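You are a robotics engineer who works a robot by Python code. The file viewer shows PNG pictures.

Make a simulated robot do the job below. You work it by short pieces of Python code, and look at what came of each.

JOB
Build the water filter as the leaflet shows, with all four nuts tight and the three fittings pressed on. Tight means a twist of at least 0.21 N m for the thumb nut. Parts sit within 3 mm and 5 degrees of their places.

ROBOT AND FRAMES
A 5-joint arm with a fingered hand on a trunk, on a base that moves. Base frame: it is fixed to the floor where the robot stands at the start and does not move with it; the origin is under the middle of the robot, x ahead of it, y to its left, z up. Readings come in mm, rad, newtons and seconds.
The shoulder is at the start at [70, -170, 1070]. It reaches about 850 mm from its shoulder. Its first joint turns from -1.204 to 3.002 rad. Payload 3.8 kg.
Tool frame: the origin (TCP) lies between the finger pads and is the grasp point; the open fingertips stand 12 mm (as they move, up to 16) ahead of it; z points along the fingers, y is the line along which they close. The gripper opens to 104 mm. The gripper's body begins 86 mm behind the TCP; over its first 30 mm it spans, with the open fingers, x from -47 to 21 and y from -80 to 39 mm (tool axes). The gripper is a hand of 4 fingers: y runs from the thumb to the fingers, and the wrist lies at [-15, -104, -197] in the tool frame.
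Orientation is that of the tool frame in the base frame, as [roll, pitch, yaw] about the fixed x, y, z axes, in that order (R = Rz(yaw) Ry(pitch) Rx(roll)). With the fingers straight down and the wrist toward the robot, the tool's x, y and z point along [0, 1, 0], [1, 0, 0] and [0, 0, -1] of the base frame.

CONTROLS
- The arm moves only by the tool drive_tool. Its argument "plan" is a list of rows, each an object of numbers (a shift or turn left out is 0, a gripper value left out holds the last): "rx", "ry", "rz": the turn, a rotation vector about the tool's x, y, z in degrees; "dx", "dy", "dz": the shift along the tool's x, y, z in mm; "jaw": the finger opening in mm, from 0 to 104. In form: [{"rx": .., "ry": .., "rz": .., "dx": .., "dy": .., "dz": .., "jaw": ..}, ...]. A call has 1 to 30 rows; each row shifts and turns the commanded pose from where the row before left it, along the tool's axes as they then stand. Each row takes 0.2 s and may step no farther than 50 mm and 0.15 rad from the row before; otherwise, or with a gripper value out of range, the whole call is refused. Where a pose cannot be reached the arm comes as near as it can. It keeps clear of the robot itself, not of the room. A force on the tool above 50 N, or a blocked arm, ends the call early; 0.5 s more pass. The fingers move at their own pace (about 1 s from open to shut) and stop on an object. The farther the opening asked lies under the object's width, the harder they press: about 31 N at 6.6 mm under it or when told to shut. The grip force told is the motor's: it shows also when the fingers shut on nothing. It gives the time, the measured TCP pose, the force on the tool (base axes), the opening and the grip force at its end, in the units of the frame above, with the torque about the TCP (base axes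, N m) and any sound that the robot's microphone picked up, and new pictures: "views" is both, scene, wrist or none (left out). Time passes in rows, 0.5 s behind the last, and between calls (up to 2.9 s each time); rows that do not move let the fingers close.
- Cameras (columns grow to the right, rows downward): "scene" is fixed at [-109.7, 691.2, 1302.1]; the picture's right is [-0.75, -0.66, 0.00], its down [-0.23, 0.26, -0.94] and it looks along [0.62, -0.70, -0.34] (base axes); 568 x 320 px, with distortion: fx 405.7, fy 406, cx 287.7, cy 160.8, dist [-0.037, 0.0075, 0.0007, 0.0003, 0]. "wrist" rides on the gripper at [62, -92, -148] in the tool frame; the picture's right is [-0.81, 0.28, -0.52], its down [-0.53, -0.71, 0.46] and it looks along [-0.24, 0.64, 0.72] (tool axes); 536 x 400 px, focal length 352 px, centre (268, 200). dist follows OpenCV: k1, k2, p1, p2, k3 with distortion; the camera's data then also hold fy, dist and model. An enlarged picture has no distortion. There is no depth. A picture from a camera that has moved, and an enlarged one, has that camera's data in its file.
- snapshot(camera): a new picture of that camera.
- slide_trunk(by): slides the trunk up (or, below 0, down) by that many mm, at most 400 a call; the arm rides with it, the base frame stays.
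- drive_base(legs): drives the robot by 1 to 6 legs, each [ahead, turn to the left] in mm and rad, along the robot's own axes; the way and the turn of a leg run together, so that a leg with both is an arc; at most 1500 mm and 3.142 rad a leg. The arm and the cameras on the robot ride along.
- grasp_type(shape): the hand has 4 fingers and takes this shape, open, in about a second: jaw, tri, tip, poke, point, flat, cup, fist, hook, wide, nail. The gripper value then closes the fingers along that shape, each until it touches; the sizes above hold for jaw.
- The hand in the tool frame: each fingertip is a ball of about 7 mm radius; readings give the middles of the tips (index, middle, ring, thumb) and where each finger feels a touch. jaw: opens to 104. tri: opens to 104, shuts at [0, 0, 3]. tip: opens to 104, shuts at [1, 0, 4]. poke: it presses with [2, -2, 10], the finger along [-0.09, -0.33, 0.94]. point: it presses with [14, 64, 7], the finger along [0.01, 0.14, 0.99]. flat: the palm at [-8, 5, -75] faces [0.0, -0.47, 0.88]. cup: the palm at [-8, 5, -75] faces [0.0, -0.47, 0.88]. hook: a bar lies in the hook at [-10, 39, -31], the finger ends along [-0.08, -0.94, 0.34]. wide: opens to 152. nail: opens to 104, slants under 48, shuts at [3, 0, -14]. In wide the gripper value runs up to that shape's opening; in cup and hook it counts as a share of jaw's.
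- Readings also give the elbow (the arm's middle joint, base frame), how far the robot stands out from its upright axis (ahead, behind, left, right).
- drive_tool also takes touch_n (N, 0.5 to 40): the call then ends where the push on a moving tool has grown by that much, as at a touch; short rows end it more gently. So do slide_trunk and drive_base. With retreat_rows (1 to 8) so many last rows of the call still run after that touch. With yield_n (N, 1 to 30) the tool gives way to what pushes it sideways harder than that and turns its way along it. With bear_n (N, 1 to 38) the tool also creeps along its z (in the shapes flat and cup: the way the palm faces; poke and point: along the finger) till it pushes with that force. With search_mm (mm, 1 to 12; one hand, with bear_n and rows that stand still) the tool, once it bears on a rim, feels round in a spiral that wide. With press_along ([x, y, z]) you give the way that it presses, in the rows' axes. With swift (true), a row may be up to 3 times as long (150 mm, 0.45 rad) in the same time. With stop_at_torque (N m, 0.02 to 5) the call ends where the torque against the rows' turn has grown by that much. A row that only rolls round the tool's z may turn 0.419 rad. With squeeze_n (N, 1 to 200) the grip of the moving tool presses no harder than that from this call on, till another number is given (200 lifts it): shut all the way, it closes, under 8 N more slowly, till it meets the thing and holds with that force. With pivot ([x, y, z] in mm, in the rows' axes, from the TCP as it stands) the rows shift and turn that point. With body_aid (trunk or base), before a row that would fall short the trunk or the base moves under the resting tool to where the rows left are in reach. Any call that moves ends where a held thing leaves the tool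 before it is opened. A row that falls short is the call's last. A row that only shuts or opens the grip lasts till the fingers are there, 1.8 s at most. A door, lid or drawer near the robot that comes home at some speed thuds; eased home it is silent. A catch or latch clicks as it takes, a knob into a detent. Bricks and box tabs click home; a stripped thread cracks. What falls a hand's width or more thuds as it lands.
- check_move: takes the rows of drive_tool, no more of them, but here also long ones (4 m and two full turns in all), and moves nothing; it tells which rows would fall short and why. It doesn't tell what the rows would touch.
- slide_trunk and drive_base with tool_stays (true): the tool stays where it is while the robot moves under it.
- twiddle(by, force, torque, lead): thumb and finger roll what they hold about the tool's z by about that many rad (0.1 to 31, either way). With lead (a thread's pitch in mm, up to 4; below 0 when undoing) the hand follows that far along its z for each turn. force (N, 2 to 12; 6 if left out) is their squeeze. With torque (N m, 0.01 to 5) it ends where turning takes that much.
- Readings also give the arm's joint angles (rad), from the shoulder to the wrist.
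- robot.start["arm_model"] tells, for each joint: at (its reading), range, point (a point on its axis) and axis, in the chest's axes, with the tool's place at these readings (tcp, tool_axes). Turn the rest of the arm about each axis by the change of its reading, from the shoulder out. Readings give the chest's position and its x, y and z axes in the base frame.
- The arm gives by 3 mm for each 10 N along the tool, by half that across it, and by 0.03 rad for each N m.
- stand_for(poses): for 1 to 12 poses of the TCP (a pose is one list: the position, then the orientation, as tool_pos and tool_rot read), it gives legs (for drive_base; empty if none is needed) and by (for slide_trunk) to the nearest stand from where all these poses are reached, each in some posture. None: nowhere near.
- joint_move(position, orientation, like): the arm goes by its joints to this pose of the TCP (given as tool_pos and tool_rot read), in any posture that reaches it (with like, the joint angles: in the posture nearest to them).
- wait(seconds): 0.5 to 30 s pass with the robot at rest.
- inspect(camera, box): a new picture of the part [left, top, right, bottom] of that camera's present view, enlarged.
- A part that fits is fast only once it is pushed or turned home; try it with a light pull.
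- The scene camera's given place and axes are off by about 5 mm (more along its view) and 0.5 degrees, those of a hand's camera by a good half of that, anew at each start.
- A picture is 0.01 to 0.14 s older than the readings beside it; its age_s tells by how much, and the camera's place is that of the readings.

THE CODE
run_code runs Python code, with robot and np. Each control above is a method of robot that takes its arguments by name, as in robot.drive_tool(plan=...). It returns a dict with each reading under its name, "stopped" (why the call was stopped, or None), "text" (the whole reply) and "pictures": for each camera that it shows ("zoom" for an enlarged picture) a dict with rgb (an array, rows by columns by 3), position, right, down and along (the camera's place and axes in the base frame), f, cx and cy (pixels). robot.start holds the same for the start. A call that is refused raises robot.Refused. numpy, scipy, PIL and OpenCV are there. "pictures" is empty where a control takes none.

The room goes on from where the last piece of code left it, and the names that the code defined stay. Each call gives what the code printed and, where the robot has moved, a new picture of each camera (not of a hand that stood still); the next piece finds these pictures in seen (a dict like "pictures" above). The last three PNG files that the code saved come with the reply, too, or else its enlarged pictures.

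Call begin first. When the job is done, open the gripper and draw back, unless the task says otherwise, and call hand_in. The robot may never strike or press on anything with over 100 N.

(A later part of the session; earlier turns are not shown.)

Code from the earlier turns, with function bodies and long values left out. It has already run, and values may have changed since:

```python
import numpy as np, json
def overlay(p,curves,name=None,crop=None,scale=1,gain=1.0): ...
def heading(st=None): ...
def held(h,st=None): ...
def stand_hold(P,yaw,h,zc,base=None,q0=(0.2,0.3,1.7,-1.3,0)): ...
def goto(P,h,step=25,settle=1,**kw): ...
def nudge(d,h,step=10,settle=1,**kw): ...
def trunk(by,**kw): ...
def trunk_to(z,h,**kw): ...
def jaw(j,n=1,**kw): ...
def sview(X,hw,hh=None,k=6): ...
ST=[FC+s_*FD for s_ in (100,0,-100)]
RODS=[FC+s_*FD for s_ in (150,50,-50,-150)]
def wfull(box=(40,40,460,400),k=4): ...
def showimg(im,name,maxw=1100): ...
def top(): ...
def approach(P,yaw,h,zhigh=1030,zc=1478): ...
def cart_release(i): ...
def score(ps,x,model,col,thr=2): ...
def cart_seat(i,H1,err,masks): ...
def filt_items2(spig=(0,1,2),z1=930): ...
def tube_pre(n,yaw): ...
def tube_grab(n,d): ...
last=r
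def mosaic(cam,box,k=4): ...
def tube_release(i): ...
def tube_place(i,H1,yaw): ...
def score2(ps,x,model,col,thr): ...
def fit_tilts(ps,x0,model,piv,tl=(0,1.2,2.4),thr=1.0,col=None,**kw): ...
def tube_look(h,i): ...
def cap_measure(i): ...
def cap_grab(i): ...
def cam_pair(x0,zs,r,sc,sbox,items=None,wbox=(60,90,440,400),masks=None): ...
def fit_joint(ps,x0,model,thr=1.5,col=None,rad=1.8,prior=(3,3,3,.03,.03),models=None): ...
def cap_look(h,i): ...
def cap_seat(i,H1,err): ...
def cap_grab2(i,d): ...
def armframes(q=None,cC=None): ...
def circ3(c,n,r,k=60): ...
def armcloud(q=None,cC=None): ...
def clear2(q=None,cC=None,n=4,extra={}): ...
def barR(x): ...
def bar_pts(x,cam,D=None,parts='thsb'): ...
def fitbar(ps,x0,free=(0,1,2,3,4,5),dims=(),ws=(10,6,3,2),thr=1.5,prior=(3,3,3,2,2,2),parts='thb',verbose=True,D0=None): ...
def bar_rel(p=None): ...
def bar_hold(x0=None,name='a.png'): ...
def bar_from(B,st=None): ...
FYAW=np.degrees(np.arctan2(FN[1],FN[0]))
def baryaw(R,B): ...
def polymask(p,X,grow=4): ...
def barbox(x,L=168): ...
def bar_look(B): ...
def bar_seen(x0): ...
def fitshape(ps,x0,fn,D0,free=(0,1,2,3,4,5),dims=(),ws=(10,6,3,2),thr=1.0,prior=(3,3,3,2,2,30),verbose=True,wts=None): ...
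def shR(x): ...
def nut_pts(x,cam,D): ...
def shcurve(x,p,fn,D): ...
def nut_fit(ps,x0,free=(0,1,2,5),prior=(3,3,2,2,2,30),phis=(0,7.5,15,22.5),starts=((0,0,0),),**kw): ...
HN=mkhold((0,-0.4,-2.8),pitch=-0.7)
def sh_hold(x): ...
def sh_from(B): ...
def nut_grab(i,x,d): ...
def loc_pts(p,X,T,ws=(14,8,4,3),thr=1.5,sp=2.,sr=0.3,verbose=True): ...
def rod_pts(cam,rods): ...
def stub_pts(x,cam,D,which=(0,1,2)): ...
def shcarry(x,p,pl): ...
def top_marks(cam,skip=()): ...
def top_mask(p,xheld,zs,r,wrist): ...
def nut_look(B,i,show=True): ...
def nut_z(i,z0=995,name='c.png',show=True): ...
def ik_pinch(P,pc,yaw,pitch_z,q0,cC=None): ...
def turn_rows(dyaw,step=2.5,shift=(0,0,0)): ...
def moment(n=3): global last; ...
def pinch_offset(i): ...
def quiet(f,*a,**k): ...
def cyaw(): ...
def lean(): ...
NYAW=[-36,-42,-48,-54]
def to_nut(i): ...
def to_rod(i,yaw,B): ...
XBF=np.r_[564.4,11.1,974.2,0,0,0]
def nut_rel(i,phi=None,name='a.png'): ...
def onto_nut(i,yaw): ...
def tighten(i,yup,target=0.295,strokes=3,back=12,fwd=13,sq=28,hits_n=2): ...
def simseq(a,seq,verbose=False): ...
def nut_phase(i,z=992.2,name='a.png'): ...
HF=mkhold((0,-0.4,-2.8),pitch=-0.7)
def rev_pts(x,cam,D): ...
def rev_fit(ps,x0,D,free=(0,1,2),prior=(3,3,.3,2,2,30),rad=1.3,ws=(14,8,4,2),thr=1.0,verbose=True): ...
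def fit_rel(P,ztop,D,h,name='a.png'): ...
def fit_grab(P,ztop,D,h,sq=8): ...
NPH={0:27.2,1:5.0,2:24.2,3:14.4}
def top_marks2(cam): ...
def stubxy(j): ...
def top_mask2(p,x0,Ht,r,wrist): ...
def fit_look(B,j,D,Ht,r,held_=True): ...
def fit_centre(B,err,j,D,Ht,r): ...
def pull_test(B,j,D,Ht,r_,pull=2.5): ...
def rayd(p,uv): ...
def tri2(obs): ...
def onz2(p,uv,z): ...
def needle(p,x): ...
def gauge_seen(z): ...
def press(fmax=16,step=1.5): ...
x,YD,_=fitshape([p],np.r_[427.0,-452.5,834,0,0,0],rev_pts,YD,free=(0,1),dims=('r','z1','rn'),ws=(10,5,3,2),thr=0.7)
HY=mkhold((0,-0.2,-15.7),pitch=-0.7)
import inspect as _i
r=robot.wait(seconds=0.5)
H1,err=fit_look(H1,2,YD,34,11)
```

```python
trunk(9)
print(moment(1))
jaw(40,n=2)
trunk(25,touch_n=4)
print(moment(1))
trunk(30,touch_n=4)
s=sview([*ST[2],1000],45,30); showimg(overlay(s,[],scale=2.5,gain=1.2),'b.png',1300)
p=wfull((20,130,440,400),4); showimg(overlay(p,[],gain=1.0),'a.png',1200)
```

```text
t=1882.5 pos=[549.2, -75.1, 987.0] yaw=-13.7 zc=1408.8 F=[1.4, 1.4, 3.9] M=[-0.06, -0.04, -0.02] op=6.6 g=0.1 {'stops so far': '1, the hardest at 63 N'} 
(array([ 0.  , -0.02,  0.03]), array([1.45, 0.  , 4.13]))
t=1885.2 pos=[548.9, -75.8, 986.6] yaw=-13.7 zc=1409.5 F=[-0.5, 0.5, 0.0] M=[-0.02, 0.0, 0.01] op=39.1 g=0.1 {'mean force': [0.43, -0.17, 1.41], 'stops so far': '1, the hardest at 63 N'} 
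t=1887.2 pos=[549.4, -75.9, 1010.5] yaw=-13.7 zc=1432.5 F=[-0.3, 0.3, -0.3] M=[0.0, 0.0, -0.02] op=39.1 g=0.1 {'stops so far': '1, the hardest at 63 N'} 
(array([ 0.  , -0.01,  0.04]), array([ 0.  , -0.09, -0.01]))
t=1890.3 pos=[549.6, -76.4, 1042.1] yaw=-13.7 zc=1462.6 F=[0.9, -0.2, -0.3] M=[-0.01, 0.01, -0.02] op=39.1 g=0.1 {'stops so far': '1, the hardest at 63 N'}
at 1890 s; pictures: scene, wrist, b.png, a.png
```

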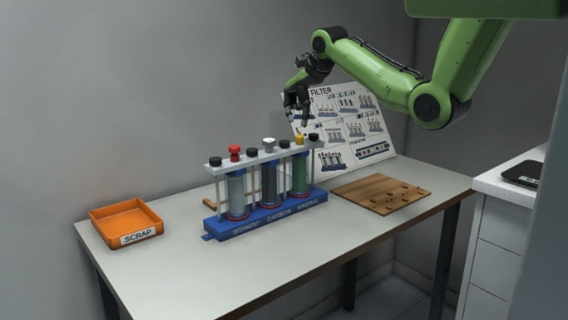

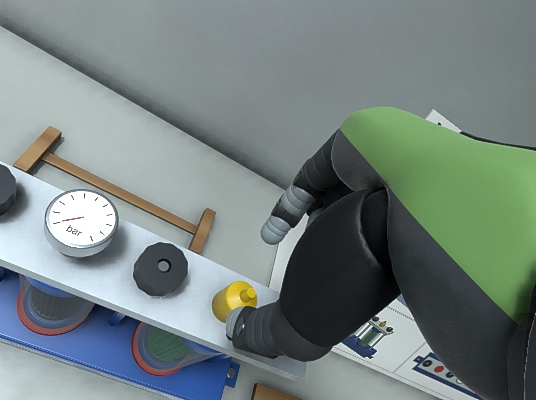

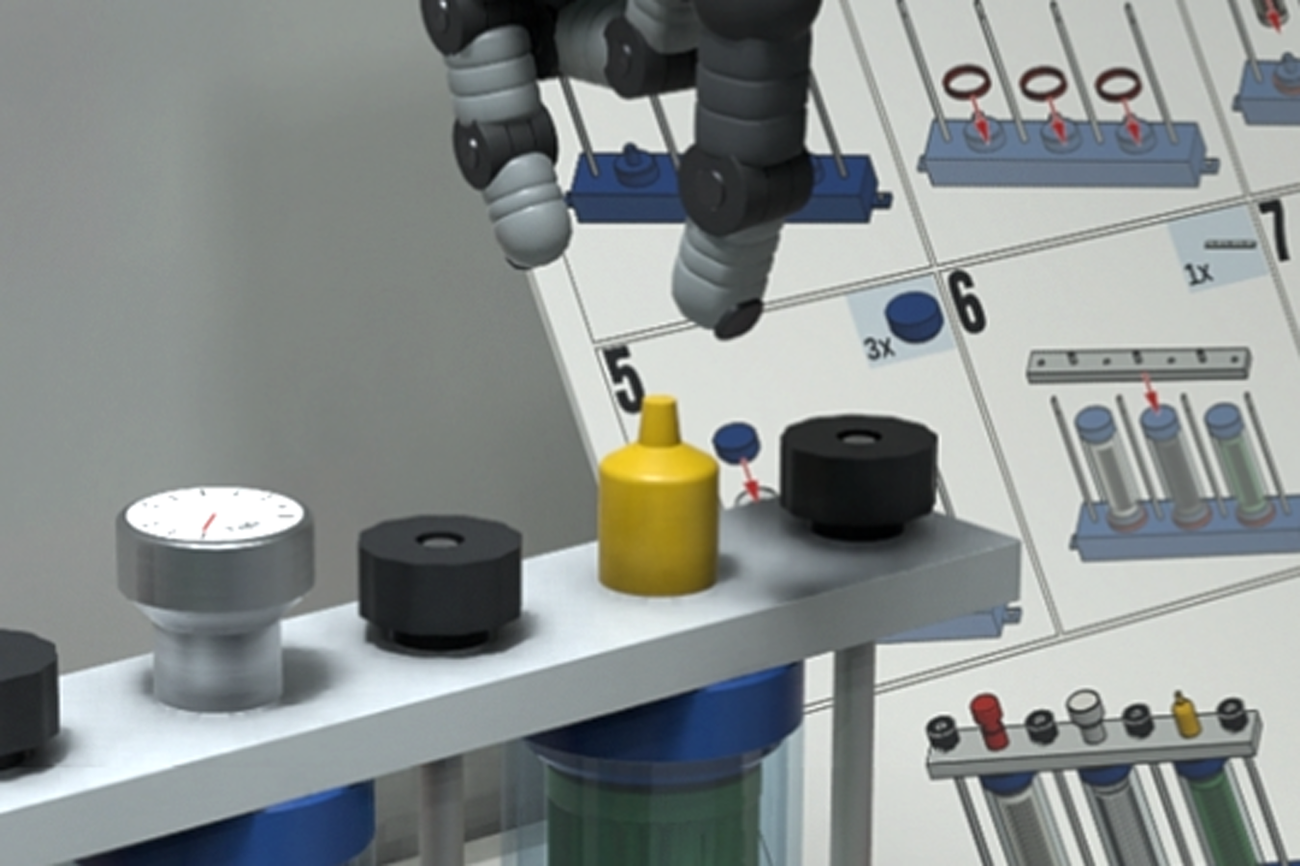

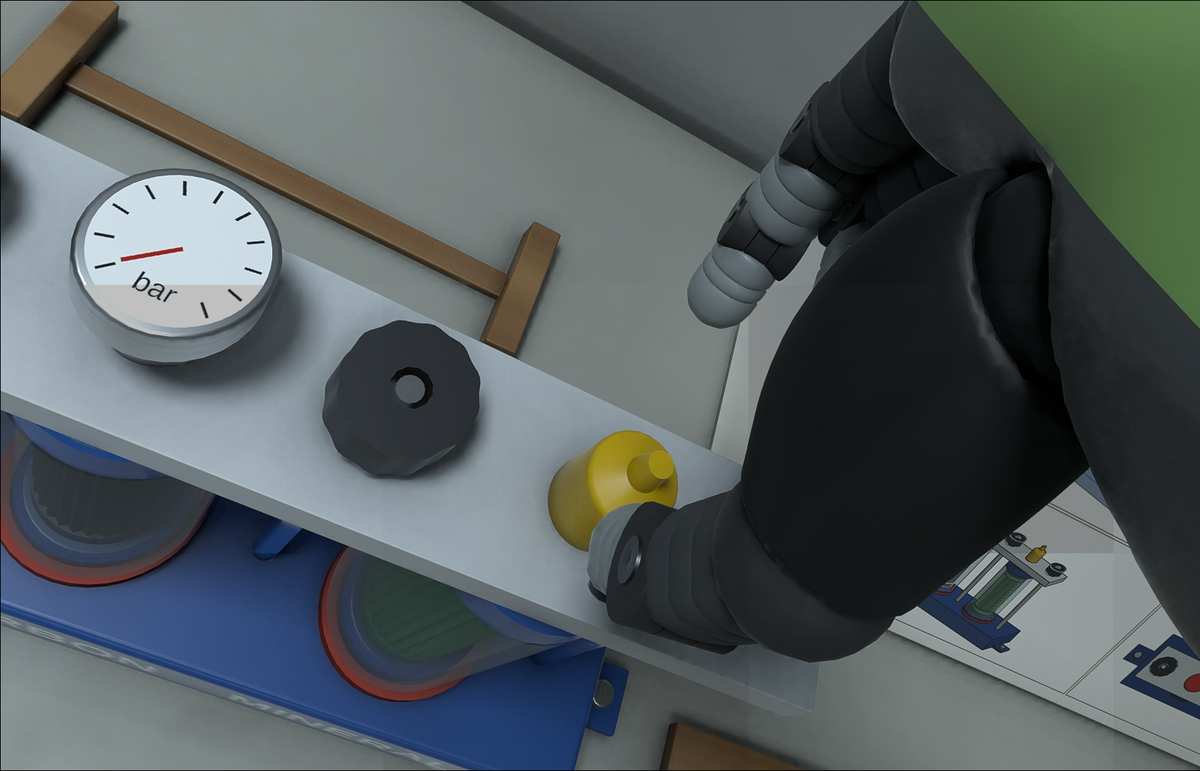

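```python
x0=np.array([*stubxy(2),XBF[2]+34,0,0,0.])
Bn,err=fit_look(x0,2,YD,34,11,held_=False)
print(stubxy(2),XBF)
print(H1,HY,HF,HN)
```

```text
loc [-0.64 -0.29 -0.18  0.   -0.   -0.02] inl 189 / 190 sd [0.06 0.05 0.14 0.15 0.15 0.15]
loc [-0.02  0.07 -0.04  0.   -0.    0.  ] inl 364 / 385 sd [0.3  0.35 0.15 0.02 0.02 0.02]
fit [ 548.98  -88.65 1008.1     0.13    0.12] inliers [360, 360, 353, 350, 306]
hold p [-11.95   3.25  33.67] lean, pitch [-0.48  0.51]
foot to stub [-0.07  0.89] foot over bar 0.1 tilt [0.1 0.1]
[548.832 -87.681] [564.4  11.1 974.    0.    0.    0. ]
{'p': array([ -0.355,  -0.706, -15.059]), 'R': array([[ 0.938,  0.346, -0.009],
       [ 0.346, -0.938,  0.03 ],
       [ 0.002, -0.032, -0.999]]), 'v': array([ 0.009, -0.03 ,  0.999])} {'p': array([  0. ,  -0.2, -15.7]), 'v': array([ 0.   , -0.012,  1.   ])} {'p': array([ 0. , -0.4, -2.8]), 'v': array([ 0.   , -0.012,  1.   ])} {'p': array([ 0. , -0.4, -2.8]), 'v': array([ 0.   , -0.012,  1.   ])}
at 1890 s; pictures: a.png, b.png
```

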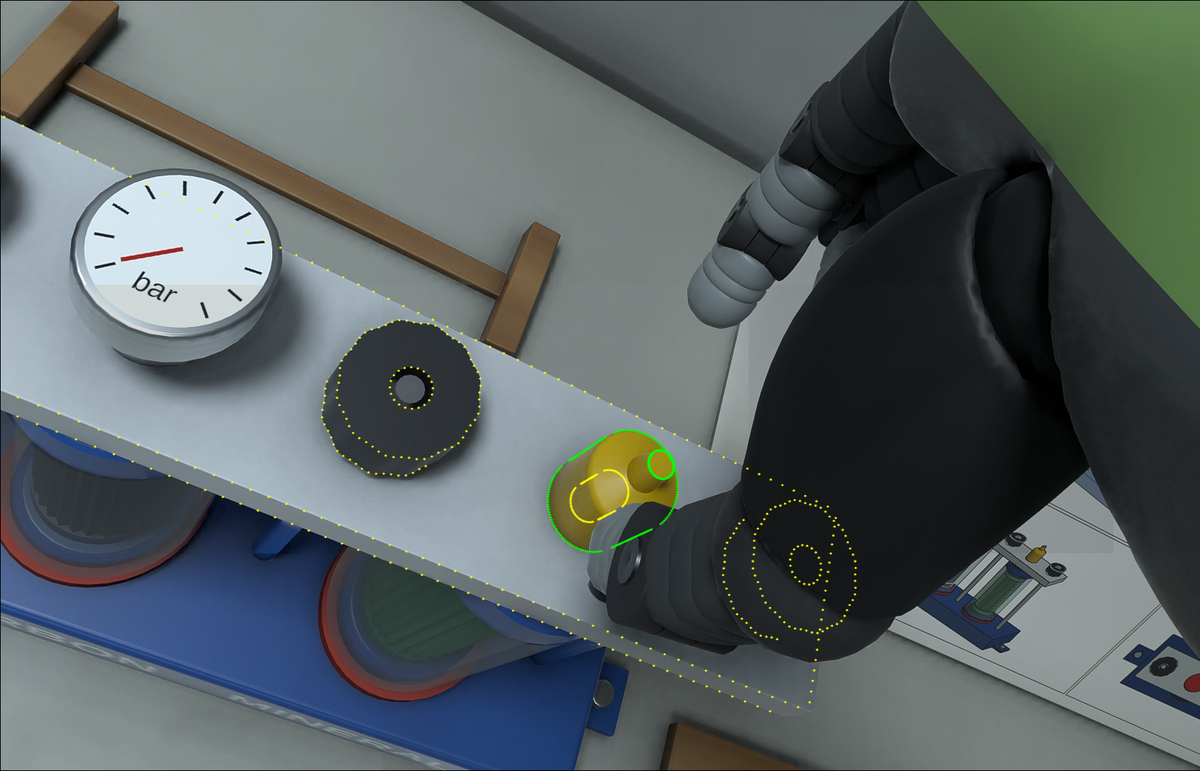

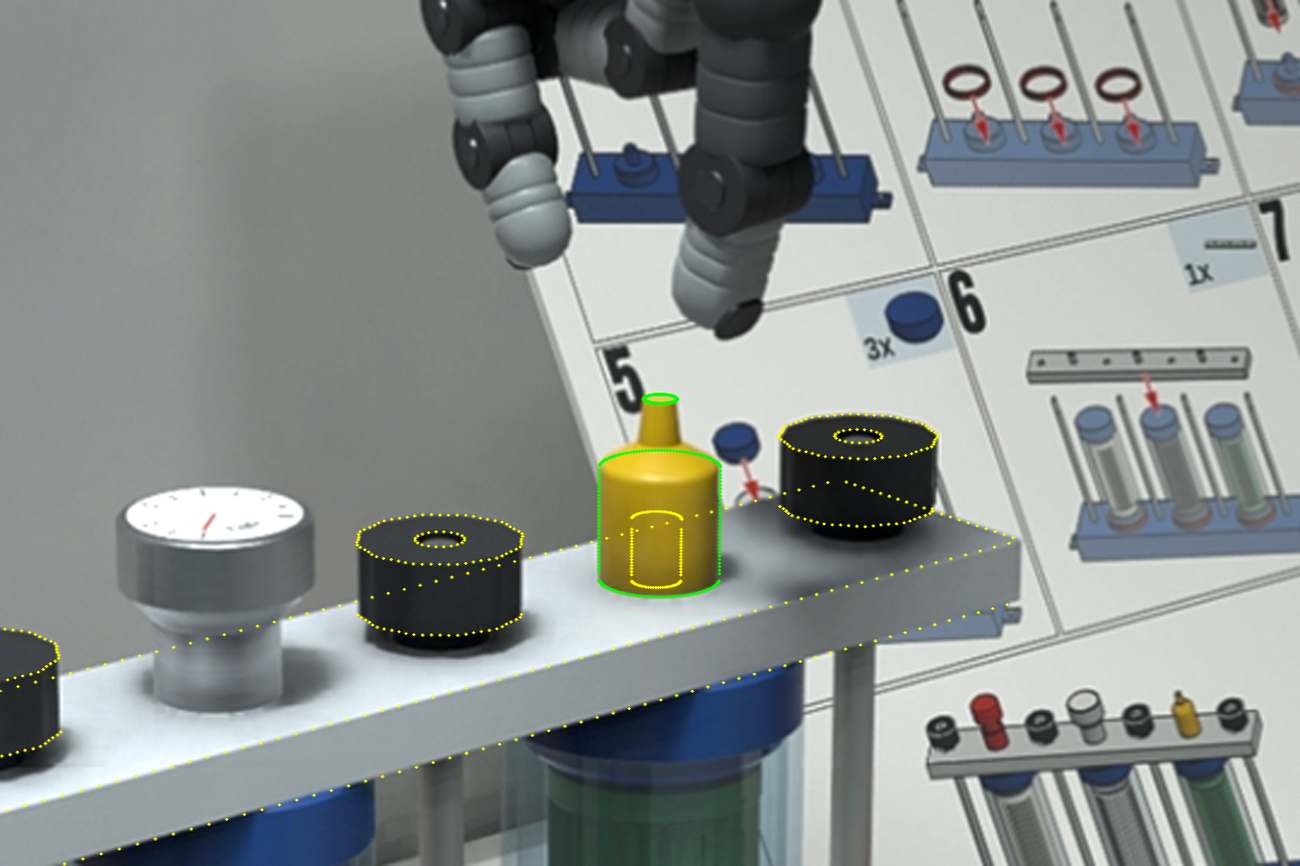

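```python
T=np.array([549.0,-88.5,1008.1])
jaw(44,n=1)
goto([*T[:2],held(HY)[2]],HY)
print(held(HY))
r=trunk(-25,touch_n=3); assert not r['stopped']
Bn,err=fit_look(x0,2,YD,34,11,held_=False)
print(Bn['p']-HY['p'], held(HY))
```

```text
t=1891.0 pos=[549.7, -76.5, 1042.3] yaw=-13.7 zc=1462.6 F=[0.3, 0.3, 0.0] M=[-0.02, 0.02, 0.01] op=43.1 g=0.0 {'mean force': [0.18, 0.21, -0.13], 'stops so far': '1, the hardest at 63 N'} 
t=1892.2 pos=[547.3, -87.7, 1042.0] yaw=-14.7 zc=1462.6 F=[0.6, -0.2, 0.7] M=[0.01, 0.01, 0.02] op=42.9 g=0.0 {'stops so far': '1, the hardest at 63 N'} 
[ 546.843  -87.629 1057.694]
t=1894.4 pos=[550.8, -88.8, 1015.8] yaw=-14.8 zc=1439.6 F=[0.5, 0.7, -0.3] M=[-0.01, 0.01, 0.0] op=42.9 g=0.1 {'stops so far': '1, the hardest at 63 N'} 
loc [ 0.2  -0.7  -3.51  0.01 -0.   -0.03] inl 70 / 101 sd [0.13 0.06 0.25 0.15 0.15 0.16]
loc [ 0.03  0.05 -0.06  0.   -0.    0.  ] inl 364 / 383 sd [0.3  0.35 0.15 0.03 0.02 0.02]
fit [ 549.23  -86.85 1008.37   -1.45    0.48] inliers [369, 363, 358, 308, 281]
hold p [ 2.12 -2.45  3.88] lean, pitch [-1.59 -1.1 ]
foot to stub [-0.12  0.03] foot over bar 0.38 tilt [-1.5  0.5]
[ 2.116 -2.247 19.583] [ 550.336  -88.694 1031.494]
at 1894 s; pictures: scene, wrist, a.png, b.png
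```

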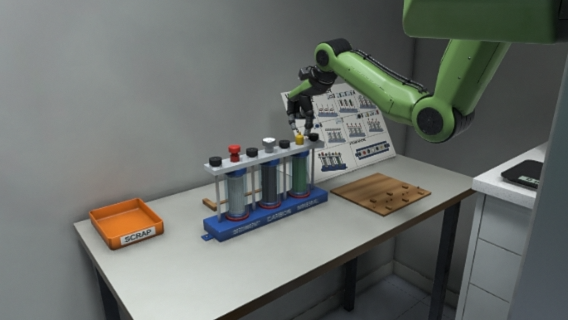

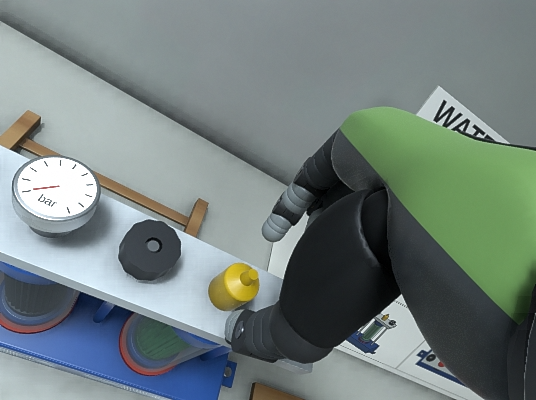

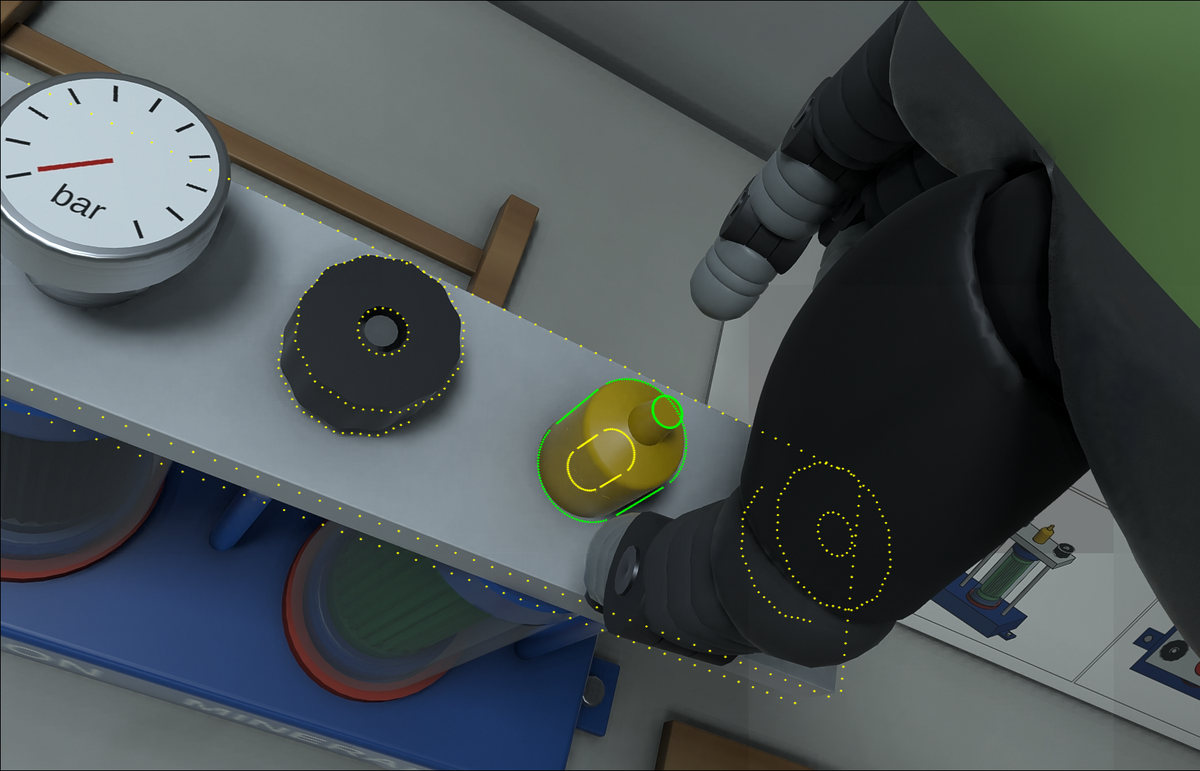

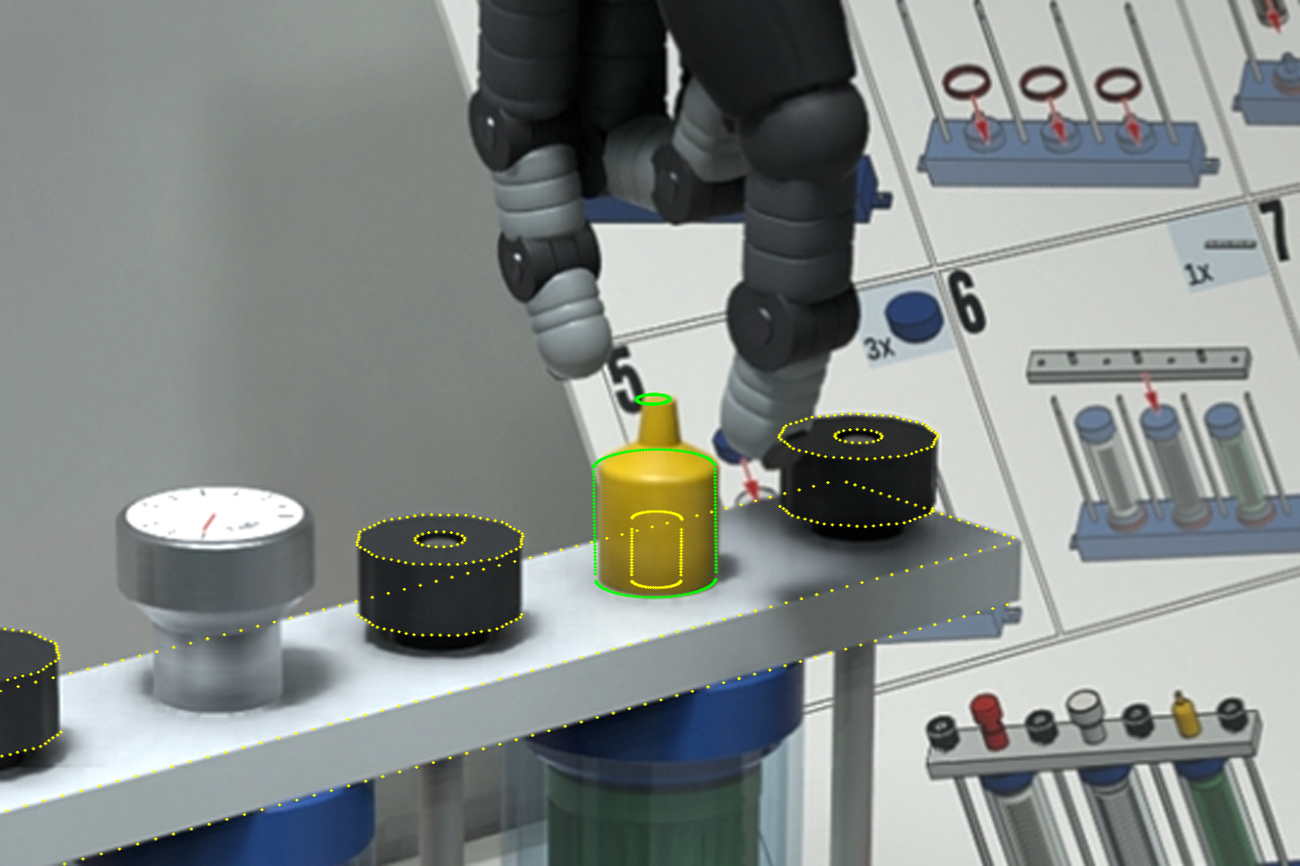

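```python
r=trunk(-21,touch_n=3); assert not r['stopped']
robot.wait(seconds=0.5); moment(1)
Bn,err=fit_look(x0,2,YD,34,11,held_=False)
print(Bn['p']-HY['p'], held(HY))
```

```text
t=1896.2 pos=[549.2, -90.0, 995.6] yaw=-14.8 zc=1420.9 F=[-0.2, 0.5, 0.1] M=[-0.04, 0.0, -0.01] op=42.9 g=0.0 {'stops so far': '1, the hardest at 63 N'} 
loc [-0.67  0.86 -0.18  0.01  0.03 -0.02] inl 171 / 171 sd [0.06 0.04 0.11 0.15 0.16 0.16]
loc [-0.02  0.03 -0.06  0.   -0.   -0.  ] inl 338 / 368 sd [0.3  0.34 0.15 0.03 0.02 0.02]
fit [ 548.96  -88.65 1008.1     0.19    0.24] inliers [298, 295, 294, 269, 236]
hold p [  0.62   0.62 -12.87] lean, pitch [ 0.06 -1.29]
foot to stub [0.01 0.86] foot over bar 0.1 tilt [0.2 0.2]
[0.622 0.822 2.826] [ 548.636  -89.894 1011.094]
at 1897 s; pictures: scene, wrist, a.png, b.png
```

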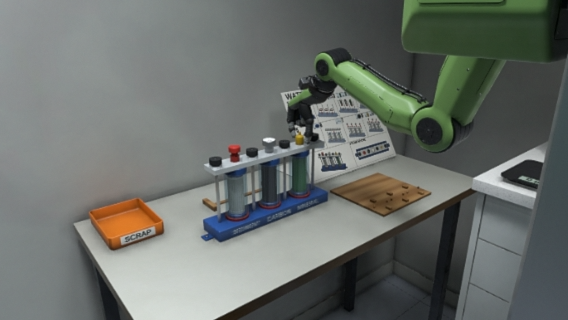

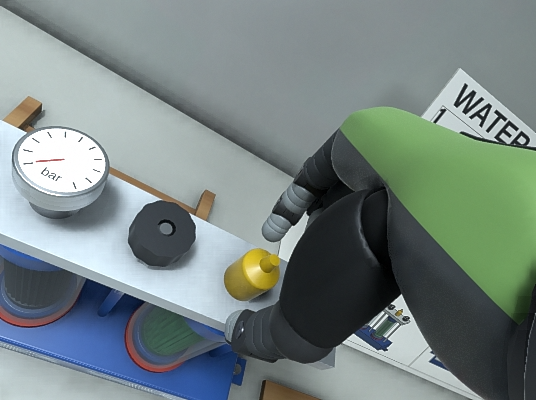

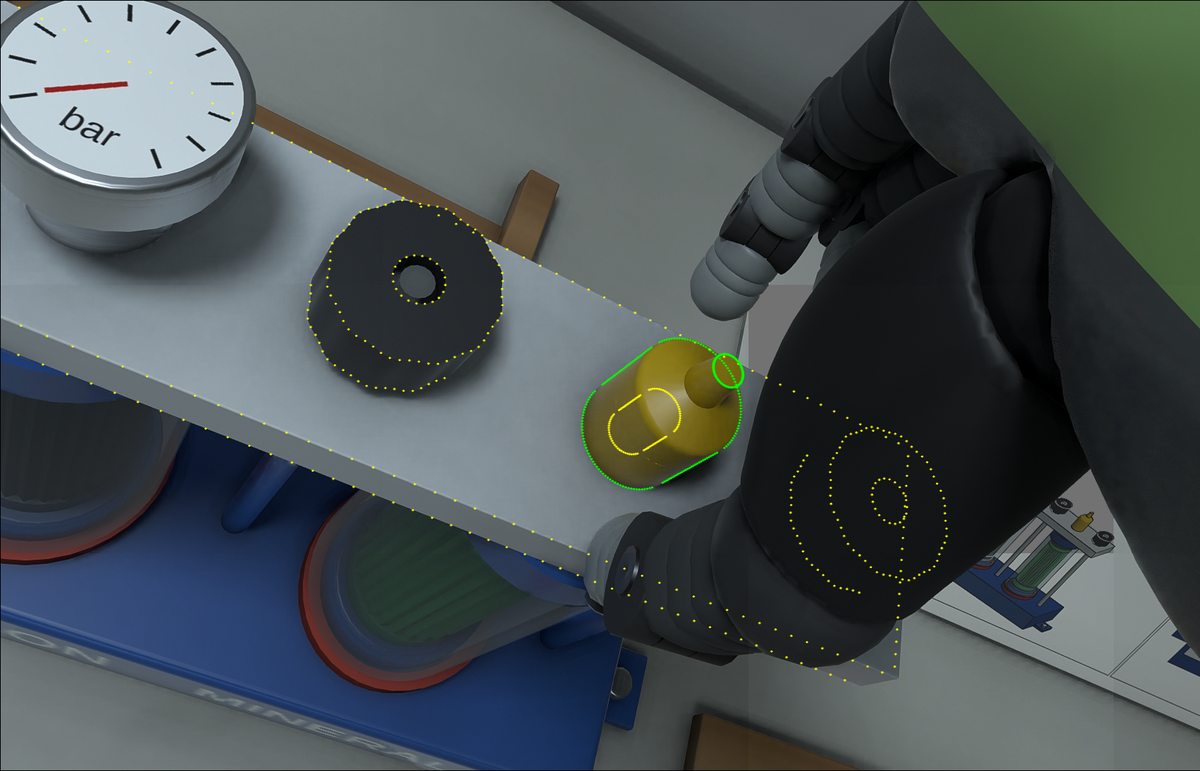

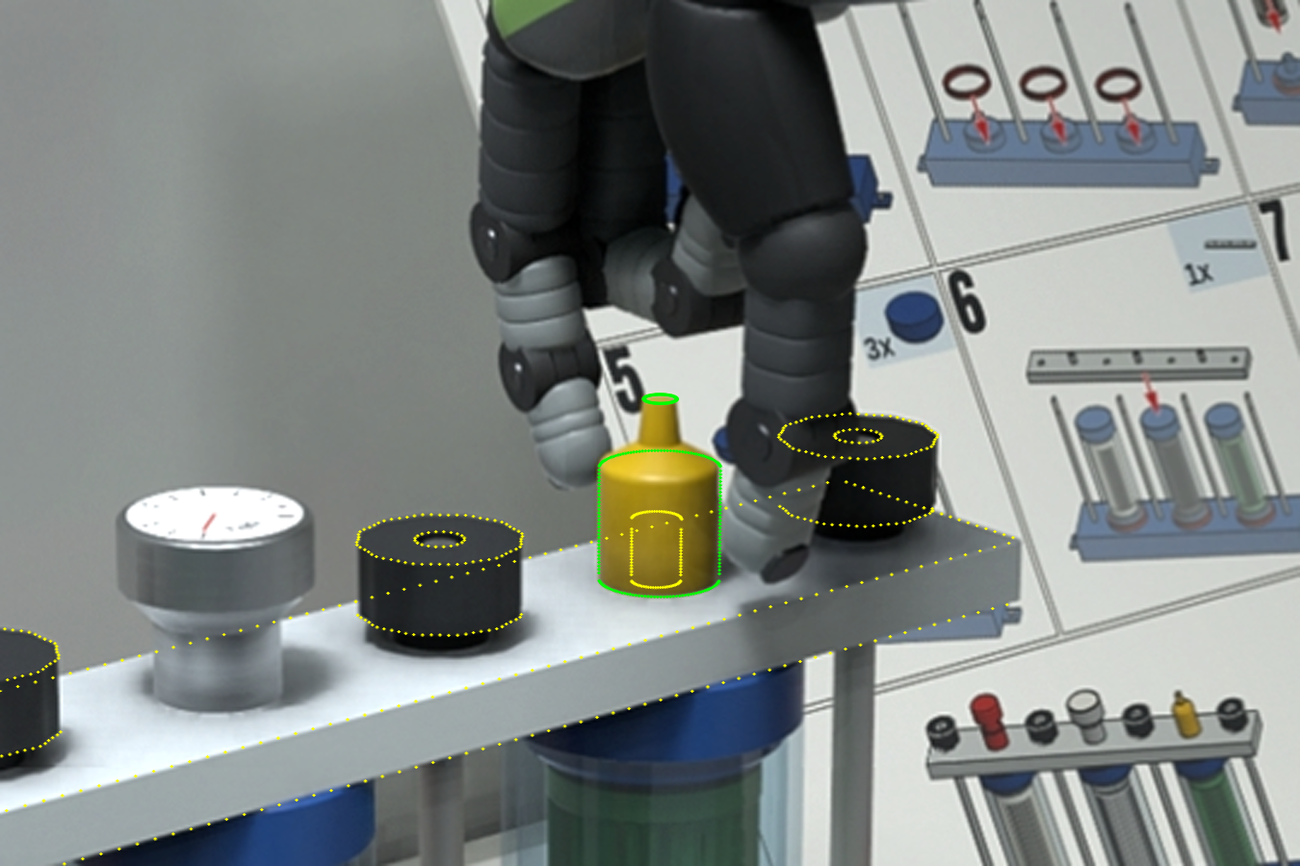

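```python
r=trunk(-2,touch_n=3)
r=jaw(5,n=2,squeeze_n=8); print(moment(1))
for k in range(6):
    M,F=moment(1); print(F.round(1),last['opening'],last['tool_pos'])
    if F[2]<-2.5 or np.hypot(*F[:2])>6: break
    trunk(1.2)
Bn,err=fit_look(x0,2,YD,34,11,held_=False)
```

```text
t=1897.9 pos=[549.1, -89.4, 993.6] yaw=-14.8 zc=1417.7 F=[-0.1, 0.0, 0.3] M=[-0.02, 0.01, 0.03] op=42.9 g=0.0 {'stops so far': '1, the hardest at 63 N'} 
t=1899.4 pos=[548.5, -90.3, 992.8] yaw=-14.8 zc=1417.8 F=[2.2, -2.0, 0.2] M=[-0.04, -0.03, -0.03] op=17.9 g=8.2 {'mean force': [1.09, -0.77, 0.28], 'touch': [[1.5, 10.8, 3.5], None, None, [-0.3, -11.3, 1.8]], 'stops so far': '1, the hardest at 63 N'} 
(array([-0.03,  0.02,  0.04]), array([ 1.59, -1.57,  0.04]))
[ 1.7 -1.9 -0.2] 18.3 [548.5, -90.2, 992.7]
t=1900.9 pos=[548.4, -90.1, 992.8] yaw=-14.8 zc=1417.7 F=[2.2, -2.1, -1.2] M=[-0.03, 0.01, -0.04] op=18.3 g=7.8 {'touch': [[0.8, 10.5, 4.1], None, None, [0.6, -11.1, 3.8]], 'stops so far': '1, the hardest at 63 N'} 
[ 2.2 -2.  -1. ] 18.3 [548.4, -90.1, 992.9]
t=1901.9 pos=[548.3, -90.1, 993.1] yaw=-14.8 zc=1418.0 F=[2.2, -2.4, -3.3] M=[0.0, -0.03, 0.02] op=18.3 g=8.9 {'touch': [[0.7, 11.5, 4.2], None, None, [0.0, -11.1, 3.0]], 'stops so far': '1, the hardest at 63 N'} 
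[ 1.7 -2.  -2.8] 17.8 [548.4, -90.2, 993.2]
loc [ 0.22  0.86  0.04  0.01  0.   -0.02] inl 169 / 171 sd [0.06 0.04 0.11 0.15 0.15 0.15]
loc [-0.03  0.04 -0.04  0.   -0.    0.  ] inl 357 / 381 sd [0.3  0.34 0.15 0.03 0.02 0.02]
fit [ 548.92  -88.51 1008.16    0.06    0.18] inliers [248, 241, 239, 215, 180]
hold p [  0.9    0.32 -14.93] lean, pitch [-0.05 -1.09]
foot to stub [0.02 0.8 ] foot over bar 0.16 tilt [0.1 0.2]
at 1902 s; pictures: scene, wrist, a.png, b.png
```

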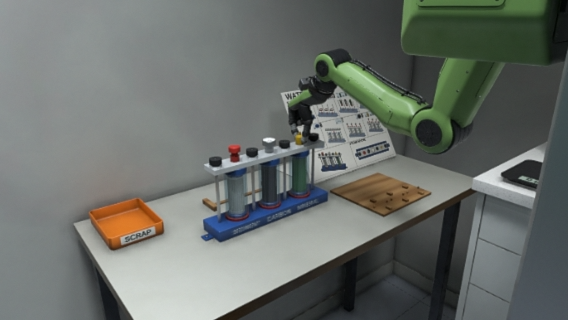

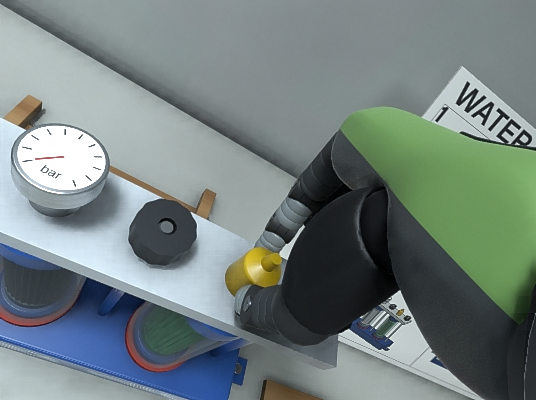

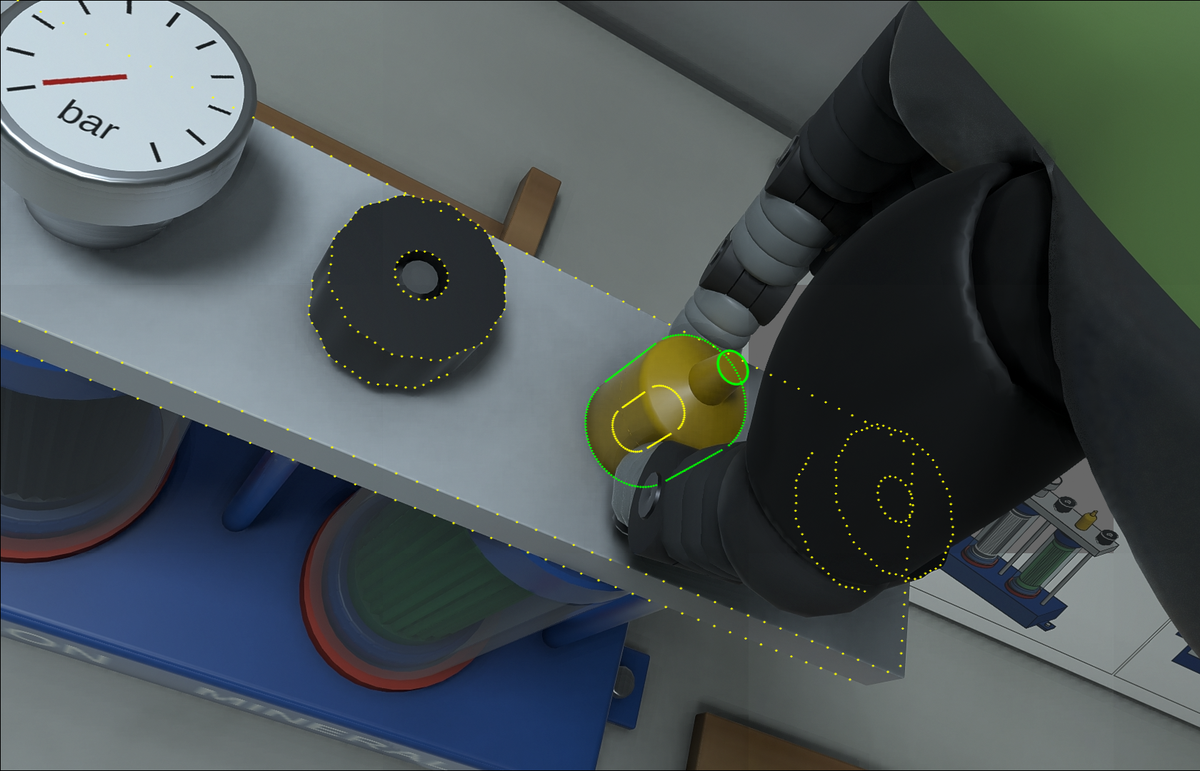

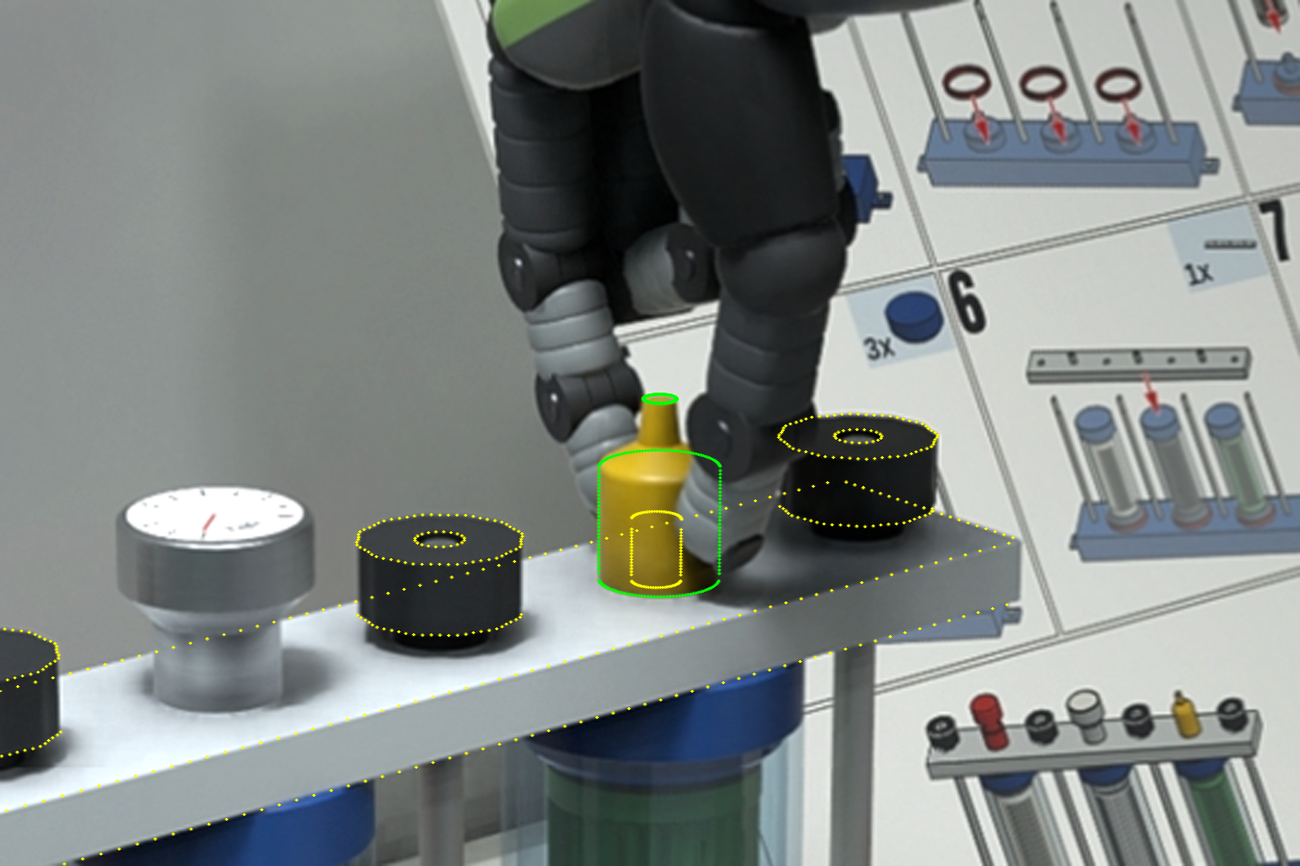

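```python
trunk(-1)
jaw(44,n=2)
r=trunk(40,touch_n=4); assert not r['stopped']
top()
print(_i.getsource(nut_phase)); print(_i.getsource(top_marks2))
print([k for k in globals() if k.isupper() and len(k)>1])
```

```text
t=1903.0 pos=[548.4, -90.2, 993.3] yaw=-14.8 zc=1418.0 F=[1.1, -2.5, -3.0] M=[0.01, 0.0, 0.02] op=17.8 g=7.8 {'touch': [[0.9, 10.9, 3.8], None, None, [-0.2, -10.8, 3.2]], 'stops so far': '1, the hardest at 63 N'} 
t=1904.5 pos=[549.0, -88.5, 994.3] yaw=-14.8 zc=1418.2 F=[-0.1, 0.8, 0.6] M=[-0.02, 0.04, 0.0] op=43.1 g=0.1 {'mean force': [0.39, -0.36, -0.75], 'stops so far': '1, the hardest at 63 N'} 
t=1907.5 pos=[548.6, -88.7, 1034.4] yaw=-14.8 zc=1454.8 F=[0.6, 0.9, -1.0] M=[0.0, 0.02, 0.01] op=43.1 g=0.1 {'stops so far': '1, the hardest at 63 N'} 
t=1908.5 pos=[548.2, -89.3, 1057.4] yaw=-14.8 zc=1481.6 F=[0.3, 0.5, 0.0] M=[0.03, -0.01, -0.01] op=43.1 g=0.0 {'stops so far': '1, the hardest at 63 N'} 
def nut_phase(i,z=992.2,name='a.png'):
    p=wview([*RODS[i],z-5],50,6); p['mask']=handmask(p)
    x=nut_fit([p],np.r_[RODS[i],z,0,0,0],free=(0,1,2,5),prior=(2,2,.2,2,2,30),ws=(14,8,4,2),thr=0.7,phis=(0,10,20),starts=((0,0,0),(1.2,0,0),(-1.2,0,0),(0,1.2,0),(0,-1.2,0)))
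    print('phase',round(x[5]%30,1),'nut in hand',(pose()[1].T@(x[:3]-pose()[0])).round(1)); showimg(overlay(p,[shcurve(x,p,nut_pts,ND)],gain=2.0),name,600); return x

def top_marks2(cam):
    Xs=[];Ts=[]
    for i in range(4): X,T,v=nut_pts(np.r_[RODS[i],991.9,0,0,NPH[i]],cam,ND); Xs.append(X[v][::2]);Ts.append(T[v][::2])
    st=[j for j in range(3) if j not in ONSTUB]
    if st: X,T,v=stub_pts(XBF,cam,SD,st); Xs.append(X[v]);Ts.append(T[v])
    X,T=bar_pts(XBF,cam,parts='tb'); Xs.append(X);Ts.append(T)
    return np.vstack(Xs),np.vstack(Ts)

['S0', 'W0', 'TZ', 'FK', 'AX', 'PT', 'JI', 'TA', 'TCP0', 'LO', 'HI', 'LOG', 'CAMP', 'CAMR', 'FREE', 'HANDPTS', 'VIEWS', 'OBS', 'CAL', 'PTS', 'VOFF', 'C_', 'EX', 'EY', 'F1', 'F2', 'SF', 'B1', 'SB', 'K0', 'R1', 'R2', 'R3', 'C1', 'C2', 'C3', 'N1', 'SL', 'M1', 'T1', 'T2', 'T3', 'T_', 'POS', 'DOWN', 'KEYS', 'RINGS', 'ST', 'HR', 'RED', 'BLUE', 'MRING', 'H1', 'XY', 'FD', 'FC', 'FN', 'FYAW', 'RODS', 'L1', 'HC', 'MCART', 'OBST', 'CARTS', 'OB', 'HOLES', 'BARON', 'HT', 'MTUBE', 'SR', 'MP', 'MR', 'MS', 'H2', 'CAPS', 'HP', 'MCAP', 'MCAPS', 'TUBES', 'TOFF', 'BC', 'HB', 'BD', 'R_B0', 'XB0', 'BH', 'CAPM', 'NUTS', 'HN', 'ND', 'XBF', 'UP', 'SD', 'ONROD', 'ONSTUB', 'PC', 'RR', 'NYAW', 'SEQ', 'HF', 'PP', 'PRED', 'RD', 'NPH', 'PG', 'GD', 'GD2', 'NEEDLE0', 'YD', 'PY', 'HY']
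at 1908 s; pictures: scene, wrist
```

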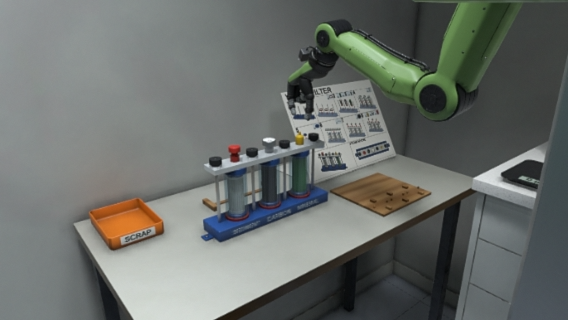

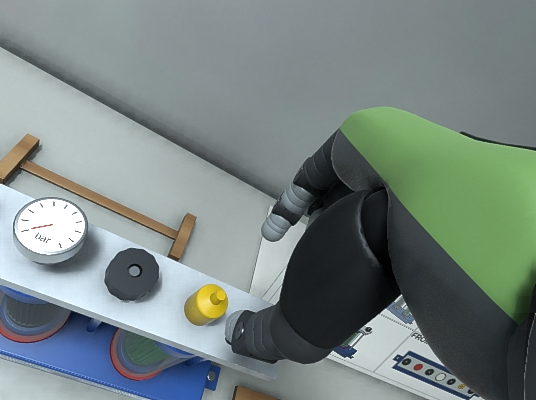

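```python
print('recorded',NPH, RODS)
res={}
res[2]=nut_phase(2,name='a.png')
goto([*(np.array(RODS[3])+[-5,-12]),1052],HF)
moment(1)
res[3]=nut_phase(3,name='b.png')
print({k:round(v[5]%30,1) for k,v in res.items()})
```

```text
recorded {0: 27.2, 1: 5.0, 2: 24.2, 3: 14.4} [array([587.965, 159.572]), array([572.397,  60.791]), array([556.829, -37.99 ]), array([ 541.261, -136.771])]
nut [556.83 -38.8  991.4    0.     0.    25.1 ] inliers [200, 200, 198, 198, 198, 198]
phase 25.1 nut in hand [51.  -5.6 66. ]
t=1909.5 pos=[536.9, -147.6, 1049.2] yaw=-25.3 zc=1481.5 F=[0.5, 0.1, -0.2] M=[-0.01, 0.02, 0.01] op=43.3 g=0.1 {'stops so far': '1, the hardest at 63 N'} 
nut [ 540.96 -135.89  991.98    0.      0.     14.42] inliers [206, 205, 205, 205, 205, 204]
phase 14.4 nut in hand [12.6 -1.9 57.3]
{2: np.float64(25.1), 3: np.float64(14.4)}
at 1910 s; pictures: scene, wrist, a.png, b.png
```

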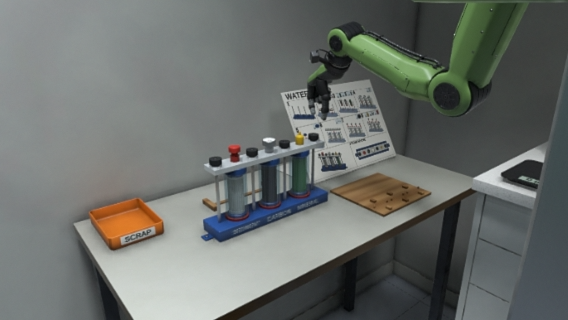

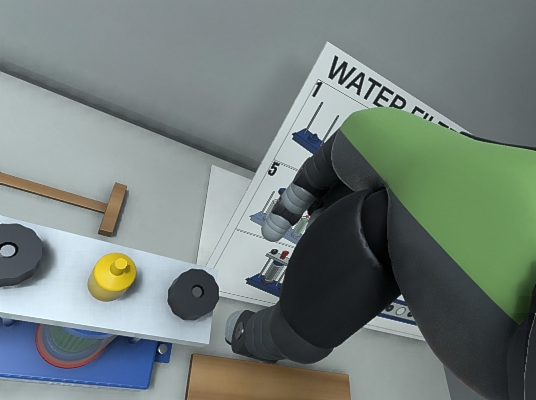

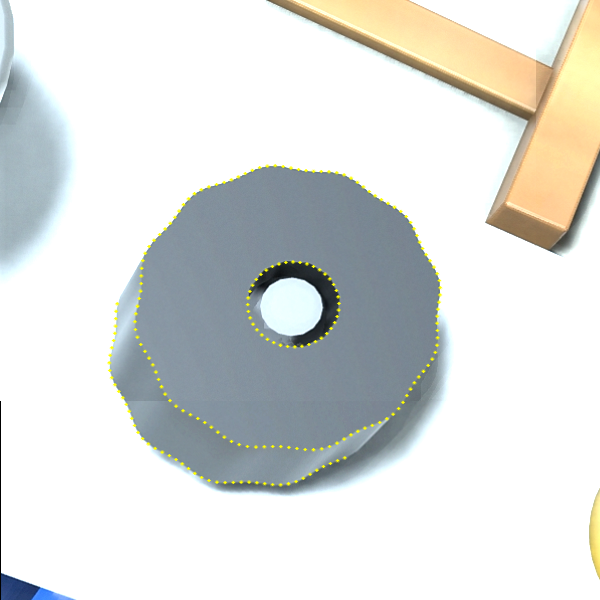

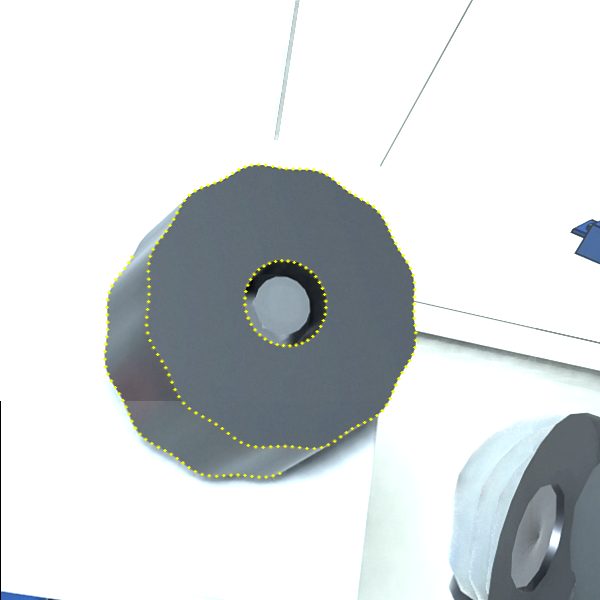

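```python
print(NYAW, FYAW, heading())
for i in range(4):
    try: print(i, stand_hold([*RODS[i],1045],NYAW[i],HN,1478))
    except Exception as e: print(i,e)
```

```text
[-36, -42, -48, -54] -8.956098582420807 -4.789811749722783
0 (np.float64(48.165386943379154), array([-0.078,  0.66 ,  1.906, -1.782,  1.538]), np.float64(2.399641700212094e-05))
1 (np.float64(37.83026845982371), array([-0.104,  0.66 ,  1.938, -1.748,  1.494]), np.float64(2.3996416986806875e-05))
2 (np.float64(26.815846716025238), array([-0.074,  0.649,  1.908, -1.688,  1.404]), np.float64(2.3996417053417956e-05))
3 (np.float64(15.893099426636008), array([ 0.011,  0.626,  1.812, -1.609,  1.282]), np.float64(2.399641704008788e-05))
at 1910 s; pictures: none, as the robot has not moved
```

```python
print(stand_hold([*RODS[3],1045],-36,HN,1478))
jaw(48,n=1)
approach(RODS[3],-36,HN,zhigh=1052)
trunk_to(1022,HN,touch_n=3)
moment(1)
x=nut_phase(3); d=x[:3]-held(HN); print(d)
s=sview([*RODS[3],1000],60,40); showimg(overlay(s,[],scale=2.5,gain=1.2),'b.png',1000)
```

```text
(np.float64(7.082113435922872), array([ 0.104,  0.464,  1.791, -1.421,  0.817]), np.float64(2.3996416920191183e-05))
t=1910.6 pos=[536.7, -148.1, 1049.0] yaw=-25.3 zc=1481.5 F=[-0.3, 0.5, -0.1] M=[0.01, 0.01, -0.03] op=48.2 g=0.1 {'mean force': [-0.04, 0.05, -0.21], 'stops so far': '1, the hardest at 63 N'} 
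heading 6.6 [ 0.118  0.458  1.804 -1.442  0.802] 0.0
t=1913.5 pos=[589.6, -35.4, 1047.8] yaw=-13.8 zc=1481.1 F=[-0.9, 0.8, -0.5] M=[0.04, 0.01, -0.01] op=48.5 g=0.0 {'mean force': [-0.29, 0.01, -0.1], 'stops so far': '1, the hardest at 63 N'} 
  base [2.8, 165.1, 0.117] heading 6.7
t=1915.1 pos=[541.6, -138.4, 1049.7] yaw=-36.0 zc=1481.7 F=[0.2, -1.0, -0.2] M=[-0.01, -0.01, -0.02] op=48.5 g=0.1 {'stops so far': '1, the hardest at 63 N'} 
t=1917.5 pos=[542.0, -138.8, 1019.4] yaw=-36.0 zc=1451.7 F=[0.6, 0.0, 0.6] M=[-0.02, 0.01, 0.0] op=48.5 g=0.0 {'stops so far': '1, the hardest at 63 N'} 
nut [ 541.55 -137.78  991.97    0.      0.     14.22] inliers [147, 146, 146, 146, 146, 146]
phase 14.2 nut in hand [ 0.7 -1.3 27.1]
[  0.106   0.858 -29.926]
at 1918 s; pictures: scene, wrist, a.png, b.png
```

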